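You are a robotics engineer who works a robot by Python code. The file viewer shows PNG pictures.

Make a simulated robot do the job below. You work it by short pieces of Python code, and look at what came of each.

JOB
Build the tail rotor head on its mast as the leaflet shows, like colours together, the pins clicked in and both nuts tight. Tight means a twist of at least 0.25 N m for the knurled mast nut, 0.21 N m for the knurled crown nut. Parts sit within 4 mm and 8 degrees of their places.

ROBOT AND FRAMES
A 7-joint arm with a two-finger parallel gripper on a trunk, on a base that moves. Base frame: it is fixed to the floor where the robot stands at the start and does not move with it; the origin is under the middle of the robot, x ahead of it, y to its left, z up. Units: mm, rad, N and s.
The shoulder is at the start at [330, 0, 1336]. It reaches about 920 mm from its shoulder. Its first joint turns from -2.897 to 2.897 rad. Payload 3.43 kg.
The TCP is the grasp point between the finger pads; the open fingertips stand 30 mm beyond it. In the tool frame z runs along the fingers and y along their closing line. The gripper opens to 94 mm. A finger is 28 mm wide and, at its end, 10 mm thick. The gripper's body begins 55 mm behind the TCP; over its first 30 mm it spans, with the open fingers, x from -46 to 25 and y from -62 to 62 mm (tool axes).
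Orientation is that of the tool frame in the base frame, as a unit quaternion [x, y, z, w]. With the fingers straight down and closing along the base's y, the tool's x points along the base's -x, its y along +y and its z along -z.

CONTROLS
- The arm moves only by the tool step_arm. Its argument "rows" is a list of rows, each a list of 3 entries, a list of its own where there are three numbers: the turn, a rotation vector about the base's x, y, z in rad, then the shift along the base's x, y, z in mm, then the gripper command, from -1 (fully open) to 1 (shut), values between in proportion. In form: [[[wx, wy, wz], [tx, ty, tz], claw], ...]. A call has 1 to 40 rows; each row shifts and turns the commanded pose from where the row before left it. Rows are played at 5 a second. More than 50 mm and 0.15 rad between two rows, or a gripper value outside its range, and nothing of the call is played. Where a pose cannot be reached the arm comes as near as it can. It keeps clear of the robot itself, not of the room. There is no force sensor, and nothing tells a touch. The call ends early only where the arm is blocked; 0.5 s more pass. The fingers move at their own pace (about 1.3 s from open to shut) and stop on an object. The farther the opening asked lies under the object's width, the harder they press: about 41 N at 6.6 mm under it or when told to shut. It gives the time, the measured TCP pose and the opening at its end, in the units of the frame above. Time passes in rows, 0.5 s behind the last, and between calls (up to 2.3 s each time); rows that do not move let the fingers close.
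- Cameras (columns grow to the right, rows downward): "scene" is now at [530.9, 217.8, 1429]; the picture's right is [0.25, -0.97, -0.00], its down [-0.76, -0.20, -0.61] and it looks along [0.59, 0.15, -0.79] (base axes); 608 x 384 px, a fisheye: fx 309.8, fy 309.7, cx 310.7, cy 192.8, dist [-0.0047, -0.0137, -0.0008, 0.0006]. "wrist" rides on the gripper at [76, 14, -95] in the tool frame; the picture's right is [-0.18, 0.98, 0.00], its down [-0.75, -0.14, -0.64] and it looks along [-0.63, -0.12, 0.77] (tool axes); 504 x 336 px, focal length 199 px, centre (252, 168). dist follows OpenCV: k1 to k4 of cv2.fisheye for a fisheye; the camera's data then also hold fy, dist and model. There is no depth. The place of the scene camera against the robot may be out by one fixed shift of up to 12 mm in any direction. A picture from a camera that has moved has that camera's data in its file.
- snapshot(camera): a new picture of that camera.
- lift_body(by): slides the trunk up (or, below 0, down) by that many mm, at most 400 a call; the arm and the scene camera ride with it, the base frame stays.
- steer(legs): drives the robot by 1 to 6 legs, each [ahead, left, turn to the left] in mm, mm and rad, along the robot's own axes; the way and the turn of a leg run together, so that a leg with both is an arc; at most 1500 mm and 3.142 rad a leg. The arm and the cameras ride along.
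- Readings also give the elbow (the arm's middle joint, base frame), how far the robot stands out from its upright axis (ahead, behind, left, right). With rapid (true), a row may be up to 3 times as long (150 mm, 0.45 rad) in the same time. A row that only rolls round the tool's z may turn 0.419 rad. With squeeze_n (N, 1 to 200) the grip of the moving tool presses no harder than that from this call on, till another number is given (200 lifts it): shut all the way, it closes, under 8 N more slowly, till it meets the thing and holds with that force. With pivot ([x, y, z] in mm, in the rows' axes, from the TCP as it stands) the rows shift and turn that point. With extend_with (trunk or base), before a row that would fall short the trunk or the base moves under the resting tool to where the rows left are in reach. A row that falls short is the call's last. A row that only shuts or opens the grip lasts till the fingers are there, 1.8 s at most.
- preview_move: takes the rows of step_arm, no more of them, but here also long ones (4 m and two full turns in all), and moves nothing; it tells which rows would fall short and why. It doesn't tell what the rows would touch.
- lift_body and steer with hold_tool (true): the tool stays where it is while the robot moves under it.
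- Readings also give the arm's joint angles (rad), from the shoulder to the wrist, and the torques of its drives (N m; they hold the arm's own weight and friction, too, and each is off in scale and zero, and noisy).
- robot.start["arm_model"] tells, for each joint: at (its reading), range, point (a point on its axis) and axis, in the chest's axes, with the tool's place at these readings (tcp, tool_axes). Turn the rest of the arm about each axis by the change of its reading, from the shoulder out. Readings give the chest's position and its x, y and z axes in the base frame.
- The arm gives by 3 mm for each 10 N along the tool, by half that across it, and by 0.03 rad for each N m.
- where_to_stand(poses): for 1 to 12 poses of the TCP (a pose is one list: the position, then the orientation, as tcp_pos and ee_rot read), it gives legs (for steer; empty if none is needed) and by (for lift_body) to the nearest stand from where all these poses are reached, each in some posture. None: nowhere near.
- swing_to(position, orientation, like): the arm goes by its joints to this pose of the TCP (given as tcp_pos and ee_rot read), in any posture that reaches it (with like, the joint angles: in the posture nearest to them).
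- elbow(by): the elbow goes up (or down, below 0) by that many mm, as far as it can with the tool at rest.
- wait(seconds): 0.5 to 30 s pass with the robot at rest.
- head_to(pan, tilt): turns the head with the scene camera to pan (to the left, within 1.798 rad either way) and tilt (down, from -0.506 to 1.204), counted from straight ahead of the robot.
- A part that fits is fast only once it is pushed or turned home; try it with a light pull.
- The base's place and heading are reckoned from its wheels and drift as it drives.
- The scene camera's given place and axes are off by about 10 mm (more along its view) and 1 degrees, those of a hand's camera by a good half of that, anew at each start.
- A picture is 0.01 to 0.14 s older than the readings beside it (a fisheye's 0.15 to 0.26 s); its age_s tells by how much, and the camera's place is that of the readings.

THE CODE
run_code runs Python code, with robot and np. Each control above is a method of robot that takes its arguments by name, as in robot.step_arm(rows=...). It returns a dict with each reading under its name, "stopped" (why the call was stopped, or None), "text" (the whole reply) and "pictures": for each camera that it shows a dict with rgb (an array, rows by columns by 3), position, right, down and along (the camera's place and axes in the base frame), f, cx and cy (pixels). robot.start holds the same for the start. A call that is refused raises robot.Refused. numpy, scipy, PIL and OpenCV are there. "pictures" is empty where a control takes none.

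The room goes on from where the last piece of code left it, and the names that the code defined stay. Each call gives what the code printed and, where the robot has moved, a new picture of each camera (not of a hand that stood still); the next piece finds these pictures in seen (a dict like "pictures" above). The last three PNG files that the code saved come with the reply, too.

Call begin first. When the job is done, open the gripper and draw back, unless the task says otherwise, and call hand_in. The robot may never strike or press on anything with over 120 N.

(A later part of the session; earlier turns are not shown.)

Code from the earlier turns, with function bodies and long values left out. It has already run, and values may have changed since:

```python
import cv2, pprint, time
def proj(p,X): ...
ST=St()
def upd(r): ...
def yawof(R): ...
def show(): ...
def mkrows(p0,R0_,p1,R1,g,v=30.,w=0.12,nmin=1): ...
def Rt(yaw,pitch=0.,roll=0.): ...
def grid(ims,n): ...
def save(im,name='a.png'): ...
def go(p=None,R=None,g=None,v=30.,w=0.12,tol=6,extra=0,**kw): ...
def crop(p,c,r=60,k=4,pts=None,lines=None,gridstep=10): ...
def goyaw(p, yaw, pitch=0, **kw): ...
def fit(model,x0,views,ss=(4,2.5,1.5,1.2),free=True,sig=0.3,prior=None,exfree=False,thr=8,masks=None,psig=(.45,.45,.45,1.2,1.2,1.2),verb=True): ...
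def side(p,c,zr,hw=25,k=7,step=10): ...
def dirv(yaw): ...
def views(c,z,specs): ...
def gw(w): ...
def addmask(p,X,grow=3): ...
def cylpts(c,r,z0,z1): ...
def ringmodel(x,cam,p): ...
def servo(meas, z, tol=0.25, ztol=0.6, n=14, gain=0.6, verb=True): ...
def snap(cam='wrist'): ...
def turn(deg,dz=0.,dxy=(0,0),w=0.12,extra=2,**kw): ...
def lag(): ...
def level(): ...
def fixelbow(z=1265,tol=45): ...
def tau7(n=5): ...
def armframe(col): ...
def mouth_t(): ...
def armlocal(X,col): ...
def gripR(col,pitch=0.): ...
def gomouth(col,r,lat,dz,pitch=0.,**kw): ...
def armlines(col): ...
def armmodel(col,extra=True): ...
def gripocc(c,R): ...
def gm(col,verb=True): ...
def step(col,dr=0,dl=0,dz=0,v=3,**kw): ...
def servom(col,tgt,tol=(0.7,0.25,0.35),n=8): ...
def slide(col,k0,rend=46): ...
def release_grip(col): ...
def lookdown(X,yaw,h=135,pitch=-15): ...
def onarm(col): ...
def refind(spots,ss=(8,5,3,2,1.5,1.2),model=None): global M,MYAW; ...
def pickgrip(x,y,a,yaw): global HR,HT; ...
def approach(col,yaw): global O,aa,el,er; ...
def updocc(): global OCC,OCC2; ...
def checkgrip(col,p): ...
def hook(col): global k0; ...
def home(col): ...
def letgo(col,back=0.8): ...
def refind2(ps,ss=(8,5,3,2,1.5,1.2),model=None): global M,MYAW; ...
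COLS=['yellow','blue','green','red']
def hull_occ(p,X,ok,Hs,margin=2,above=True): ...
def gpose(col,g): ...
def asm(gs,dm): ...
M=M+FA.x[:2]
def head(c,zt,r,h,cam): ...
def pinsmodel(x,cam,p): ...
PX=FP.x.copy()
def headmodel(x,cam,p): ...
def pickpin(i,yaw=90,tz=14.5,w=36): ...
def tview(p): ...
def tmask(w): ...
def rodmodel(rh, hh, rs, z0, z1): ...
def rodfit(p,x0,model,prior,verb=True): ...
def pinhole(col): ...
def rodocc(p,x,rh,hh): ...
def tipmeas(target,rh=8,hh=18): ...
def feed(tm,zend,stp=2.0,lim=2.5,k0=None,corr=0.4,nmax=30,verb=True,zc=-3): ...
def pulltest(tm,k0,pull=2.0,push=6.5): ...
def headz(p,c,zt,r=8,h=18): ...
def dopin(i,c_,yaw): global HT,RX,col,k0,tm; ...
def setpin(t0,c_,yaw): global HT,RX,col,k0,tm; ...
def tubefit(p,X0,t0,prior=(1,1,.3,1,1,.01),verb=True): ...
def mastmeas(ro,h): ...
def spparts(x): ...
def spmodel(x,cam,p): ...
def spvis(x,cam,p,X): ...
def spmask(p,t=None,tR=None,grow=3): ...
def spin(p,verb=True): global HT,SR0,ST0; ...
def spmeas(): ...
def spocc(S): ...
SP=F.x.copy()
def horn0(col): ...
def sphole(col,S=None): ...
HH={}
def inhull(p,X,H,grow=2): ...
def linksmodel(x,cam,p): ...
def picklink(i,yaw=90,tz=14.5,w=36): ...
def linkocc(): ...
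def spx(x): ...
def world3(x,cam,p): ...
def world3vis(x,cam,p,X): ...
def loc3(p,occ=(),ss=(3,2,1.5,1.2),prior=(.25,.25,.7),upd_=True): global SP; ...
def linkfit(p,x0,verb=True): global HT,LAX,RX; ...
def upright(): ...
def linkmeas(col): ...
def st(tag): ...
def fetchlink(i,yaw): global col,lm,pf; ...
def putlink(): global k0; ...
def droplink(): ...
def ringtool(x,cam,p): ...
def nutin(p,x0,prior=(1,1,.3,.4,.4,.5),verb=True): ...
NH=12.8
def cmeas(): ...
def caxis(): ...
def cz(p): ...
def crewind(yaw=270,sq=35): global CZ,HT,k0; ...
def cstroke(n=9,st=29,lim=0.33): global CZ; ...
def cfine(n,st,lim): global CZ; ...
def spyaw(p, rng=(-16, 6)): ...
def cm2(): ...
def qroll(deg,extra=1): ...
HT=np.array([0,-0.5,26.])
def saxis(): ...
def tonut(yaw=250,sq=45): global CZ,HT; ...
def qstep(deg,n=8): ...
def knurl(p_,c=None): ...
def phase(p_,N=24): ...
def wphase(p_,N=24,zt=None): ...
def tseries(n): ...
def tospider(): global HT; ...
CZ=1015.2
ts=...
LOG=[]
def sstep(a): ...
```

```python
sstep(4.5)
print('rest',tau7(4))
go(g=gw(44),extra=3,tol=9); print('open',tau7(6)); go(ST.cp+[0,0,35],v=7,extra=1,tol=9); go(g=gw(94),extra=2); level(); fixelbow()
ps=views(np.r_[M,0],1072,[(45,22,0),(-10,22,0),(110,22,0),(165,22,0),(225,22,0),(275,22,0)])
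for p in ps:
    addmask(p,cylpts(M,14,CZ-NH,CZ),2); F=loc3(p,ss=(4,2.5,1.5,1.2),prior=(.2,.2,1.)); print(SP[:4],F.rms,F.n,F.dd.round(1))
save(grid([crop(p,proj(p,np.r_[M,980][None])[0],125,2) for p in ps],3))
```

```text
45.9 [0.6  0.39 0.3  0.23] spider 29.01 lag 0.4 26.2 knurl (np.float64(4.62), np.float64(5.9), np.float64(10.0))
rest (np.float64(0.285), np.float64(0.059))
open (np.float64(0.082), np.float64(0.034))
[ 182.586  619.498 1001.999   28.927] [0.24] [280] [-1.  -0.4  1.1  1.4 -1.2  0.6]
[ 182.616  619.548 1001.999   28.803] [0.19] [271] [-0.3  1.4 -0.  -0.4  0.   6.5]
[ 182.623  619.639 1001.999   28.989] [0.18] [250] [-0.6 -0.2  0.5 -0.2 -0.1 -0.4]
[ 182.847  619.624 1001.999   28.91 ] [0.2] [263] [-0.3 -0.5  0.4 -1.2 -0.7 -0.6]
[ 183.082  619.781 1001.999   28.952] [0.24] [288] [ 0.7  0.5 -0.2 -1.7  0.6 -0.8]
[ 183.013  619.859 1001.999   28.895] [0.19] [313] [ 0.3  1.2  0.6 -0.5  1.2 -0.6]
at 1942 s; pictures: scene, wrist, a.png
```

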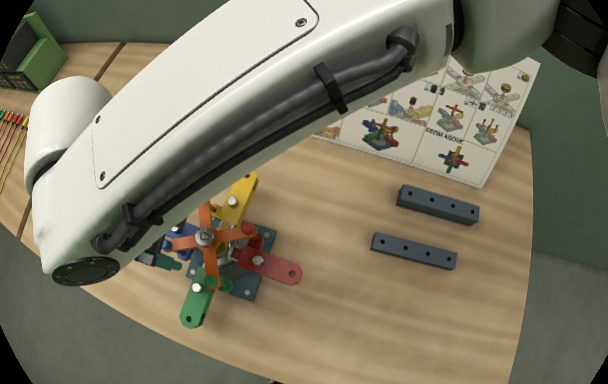

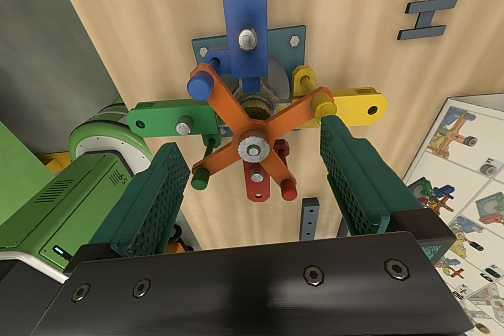

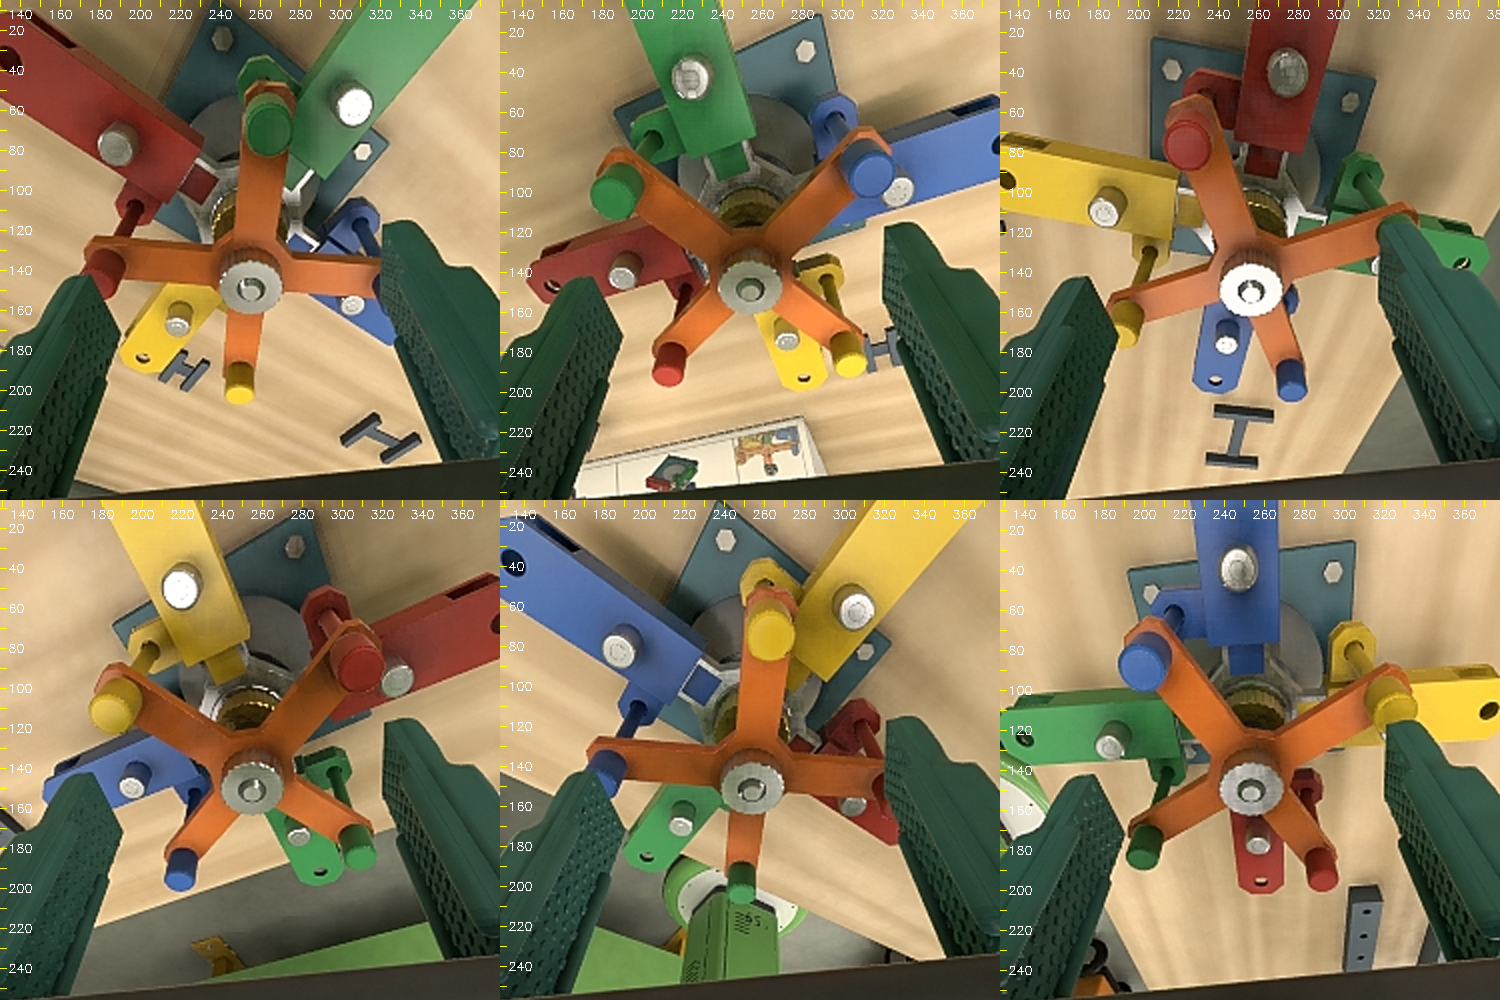

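```python
def clean(p): return {k:v for k,v in p.items() if k not in ('mask','occ','occ2')}
qs=[clean(p) for p in ps]
for col in COLS:
    G=fit(headmodel,np.r_[sphole(col)[:2],1020,7.87,18.04],qs,free=False,prior=[2,2,2,.01,.01],thr=5,verb=False)
    print(col,'link head top',G.x[2].round(2),'off horn hole',(G.x[:2]-HH[col][:2]).round(2),G.rms)
for col in COLS:
    c=pinhole(col); G=fit(headmodel,np.r_[c[:2],969,PX[9],PX[10]],qs,free=False,prior=[2,2,2,.01,.01],thr=5,verb=False)
    print(col,'pin head top',G.x[2].round(2),'head bottom over grip',(G.x[2]-PX[10]-c[2]).round(2),'off',(G.x[:2]-c[:2]).round(2),G.rms)
G=fit(ringmodel,np.r_[M,1015,13.4,6.1,13],qs,free=False,prior=[2,2,2,.2,.2,1],thr=5)
print('crown bottom',G.x[2]-G.x[5],'spider top',SP[2])
# a low look from the side
for off,yaw,pitch,z in [((0,-150),90,45,1010)]:
    r=robot.preview_move(rows=mkrows(ST.cp,ST.cR,np.r_[M+[0,-60],1110],Rt(np.radians(170)),-1,300,0.9)); print(r['text'][:300])
```

```text
yellow link head top 1019.99 off horn hole [0.22 0.35] [0.24, 0.26, 0.53, 0.6, 0.32, 0.48]
blue link head top 1020.36 off horn hole [-0.08 -0.32] [0.23, 0.11, 0.18, 0.21, 0.12, 0.3]
green link head top 1019.97 off horn hole [ 0.16 -0.06] [0.34, 0.35, 0.08, 0.3, 0.2, 0.21]
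red link head top 1020.1 off horn hole [0.13 0.68] [0.14, 0.32, 0.61, 0.44, 0.23, 0.18]
yellow pin head top 968.25 head bottom over grip 0.41 off [ 0.09 -0.14] [0.17, 0.14, 0.35, 0.17, 0.24, 0.44]
blue pin head top 967.49 head bottom over grip -0.23 off [-0.39  0.34] [0.27, 0.36, 0.36, 0.32, 0.49, 0.54]
green pin head top 967.37 head bottom over grip -0.44 off [-0.09 -0.31] [0.26, 0.45, 0.52, 0.39, 0.2, 0.38]
red pin head top 968.27 head bottom over grip 0.42 off [0.03 0.06] [0.42, 0.24, 0.37, 0.43, 0.15, 0.3]
x [ 182.92  619.73 1014.82   13.51    6.15   13.41] sd [0.04 0.04 0.07 0.04 0.05 0.18] rms [0.24, 0.24, 0.39, 0.36, 0.3, 0.28] n [62, 63, 60, 61, 61, 58]
crown bottom 1001.4134209493042 spider top 1001.9993230612394
every row is in reach
at 1942 s; pictures: scene, wrist
```

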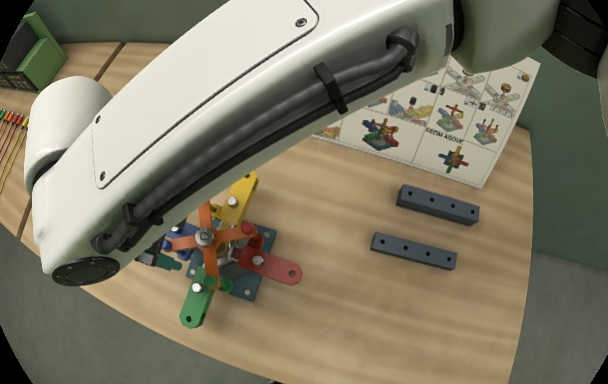

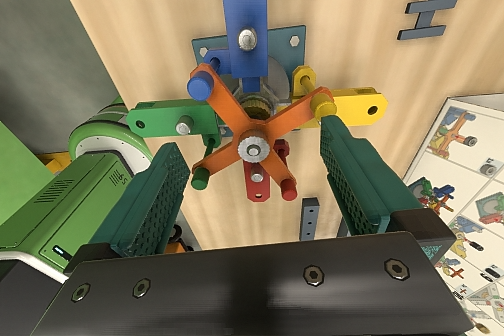

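```python
go(np.r_[ST.cp[:2],1100],v=15); tgt=np.r_[M,1100]-150*dirv(145)
goyaw(tgt,145,extra=1); fixelbow()
t2=np.r_[tgt[:2],1045]
r=robot.preview_move(rows=mkrows(ST.cp,ST.cR,t2,Rt(np.radians(145),np.radians(35)),-1,30,0.12)); print(r['text'][:300])
if 'every row' in r['text']:
    goyaw(t2,145,pitch=35,extra=2,v=12,w=0.08); p=snap(); pside=p; show()
    im=side(p,M,(900,1035),hw=80,k=7); save(im)
```

```text
elbow 1400.7 -> 1265.9
every row is in reach
p [ 305.   533.6 1045.9] yaw 144.7 z-axis [-0.466  0.329 -0.821] w 93.7 q [ 0.36  1.   -1.49  1.88  1.57 -1.51 -1.06] t 1951.4
at 1951 s; pictures: scene, wrist, a.png
```

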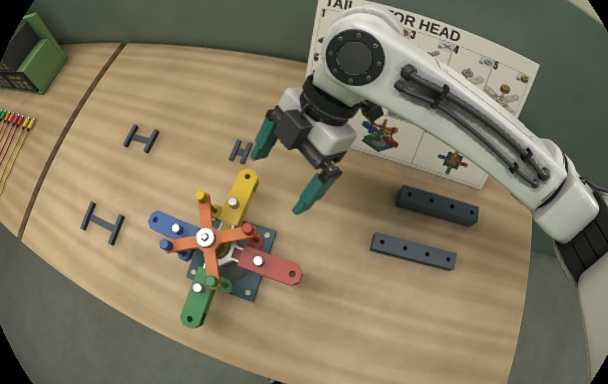

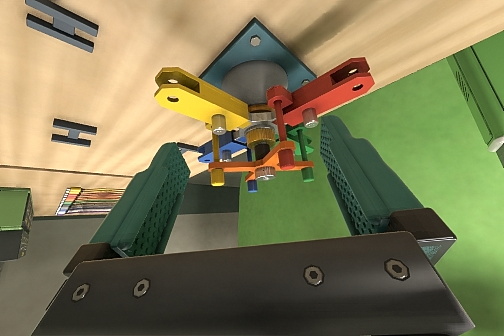

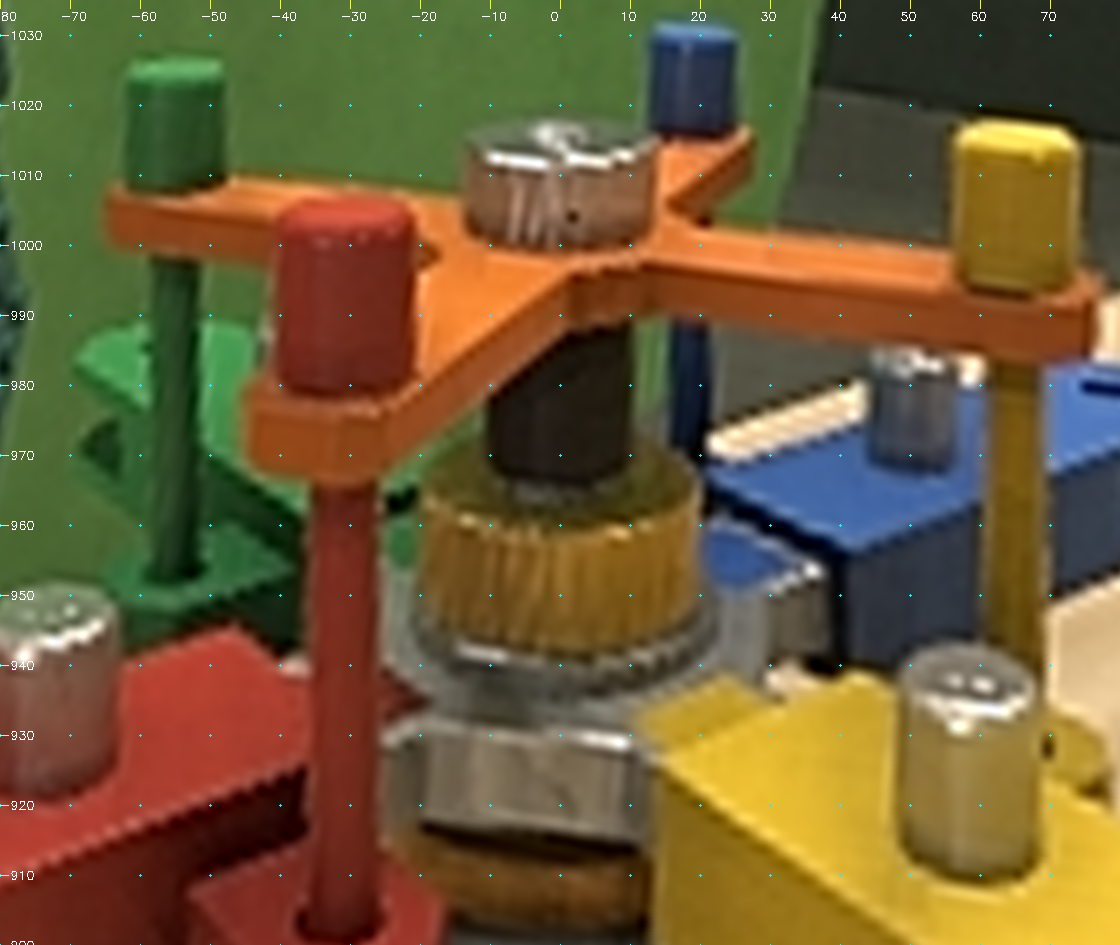

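```python
goyaw(np.r_[ST.cp[:2],1110],145,pitch=0,v=12,w=0.08,extra=1); goyaw([320,230,1130],70,extra=2); upd(robot.wait(seconds=3)); show()
s=robot.snapshot(camera='scene')['pictures']['scene']['rgb']
save(cv2.resize(s[130:345,120:335],None,fx=4,fy=4,interpolation=cv2.INTER_CUBIC))
```

```text
p [ 317.4  230.9 1130.3] yaw 69.8 z-axis [-0.005 -0.004 -1.   ] w 93.7 q [ 1.08  1.34 -1.66  2.48  1.36 -1.7   0.18] t 1959.3
at 1959 s; pictures: scene, wrist, a.png
```

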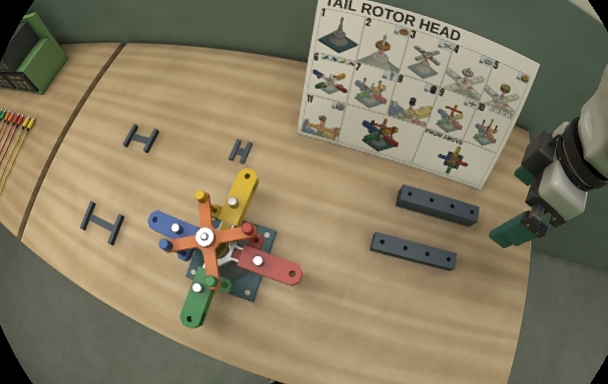

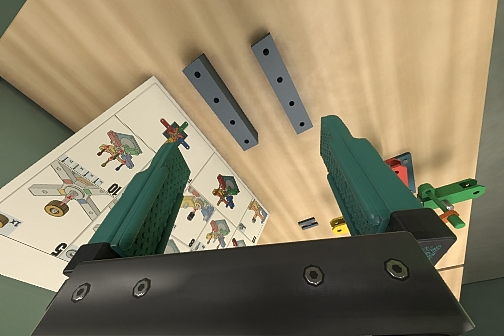

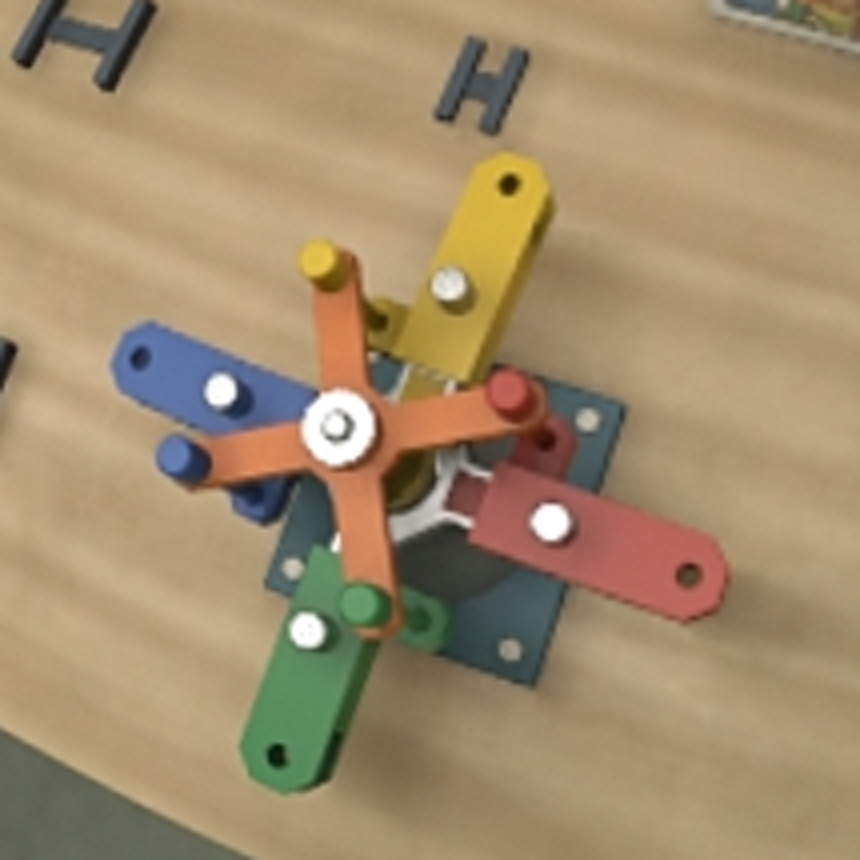

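Request:
hand_in()

```text
Handed in.
```

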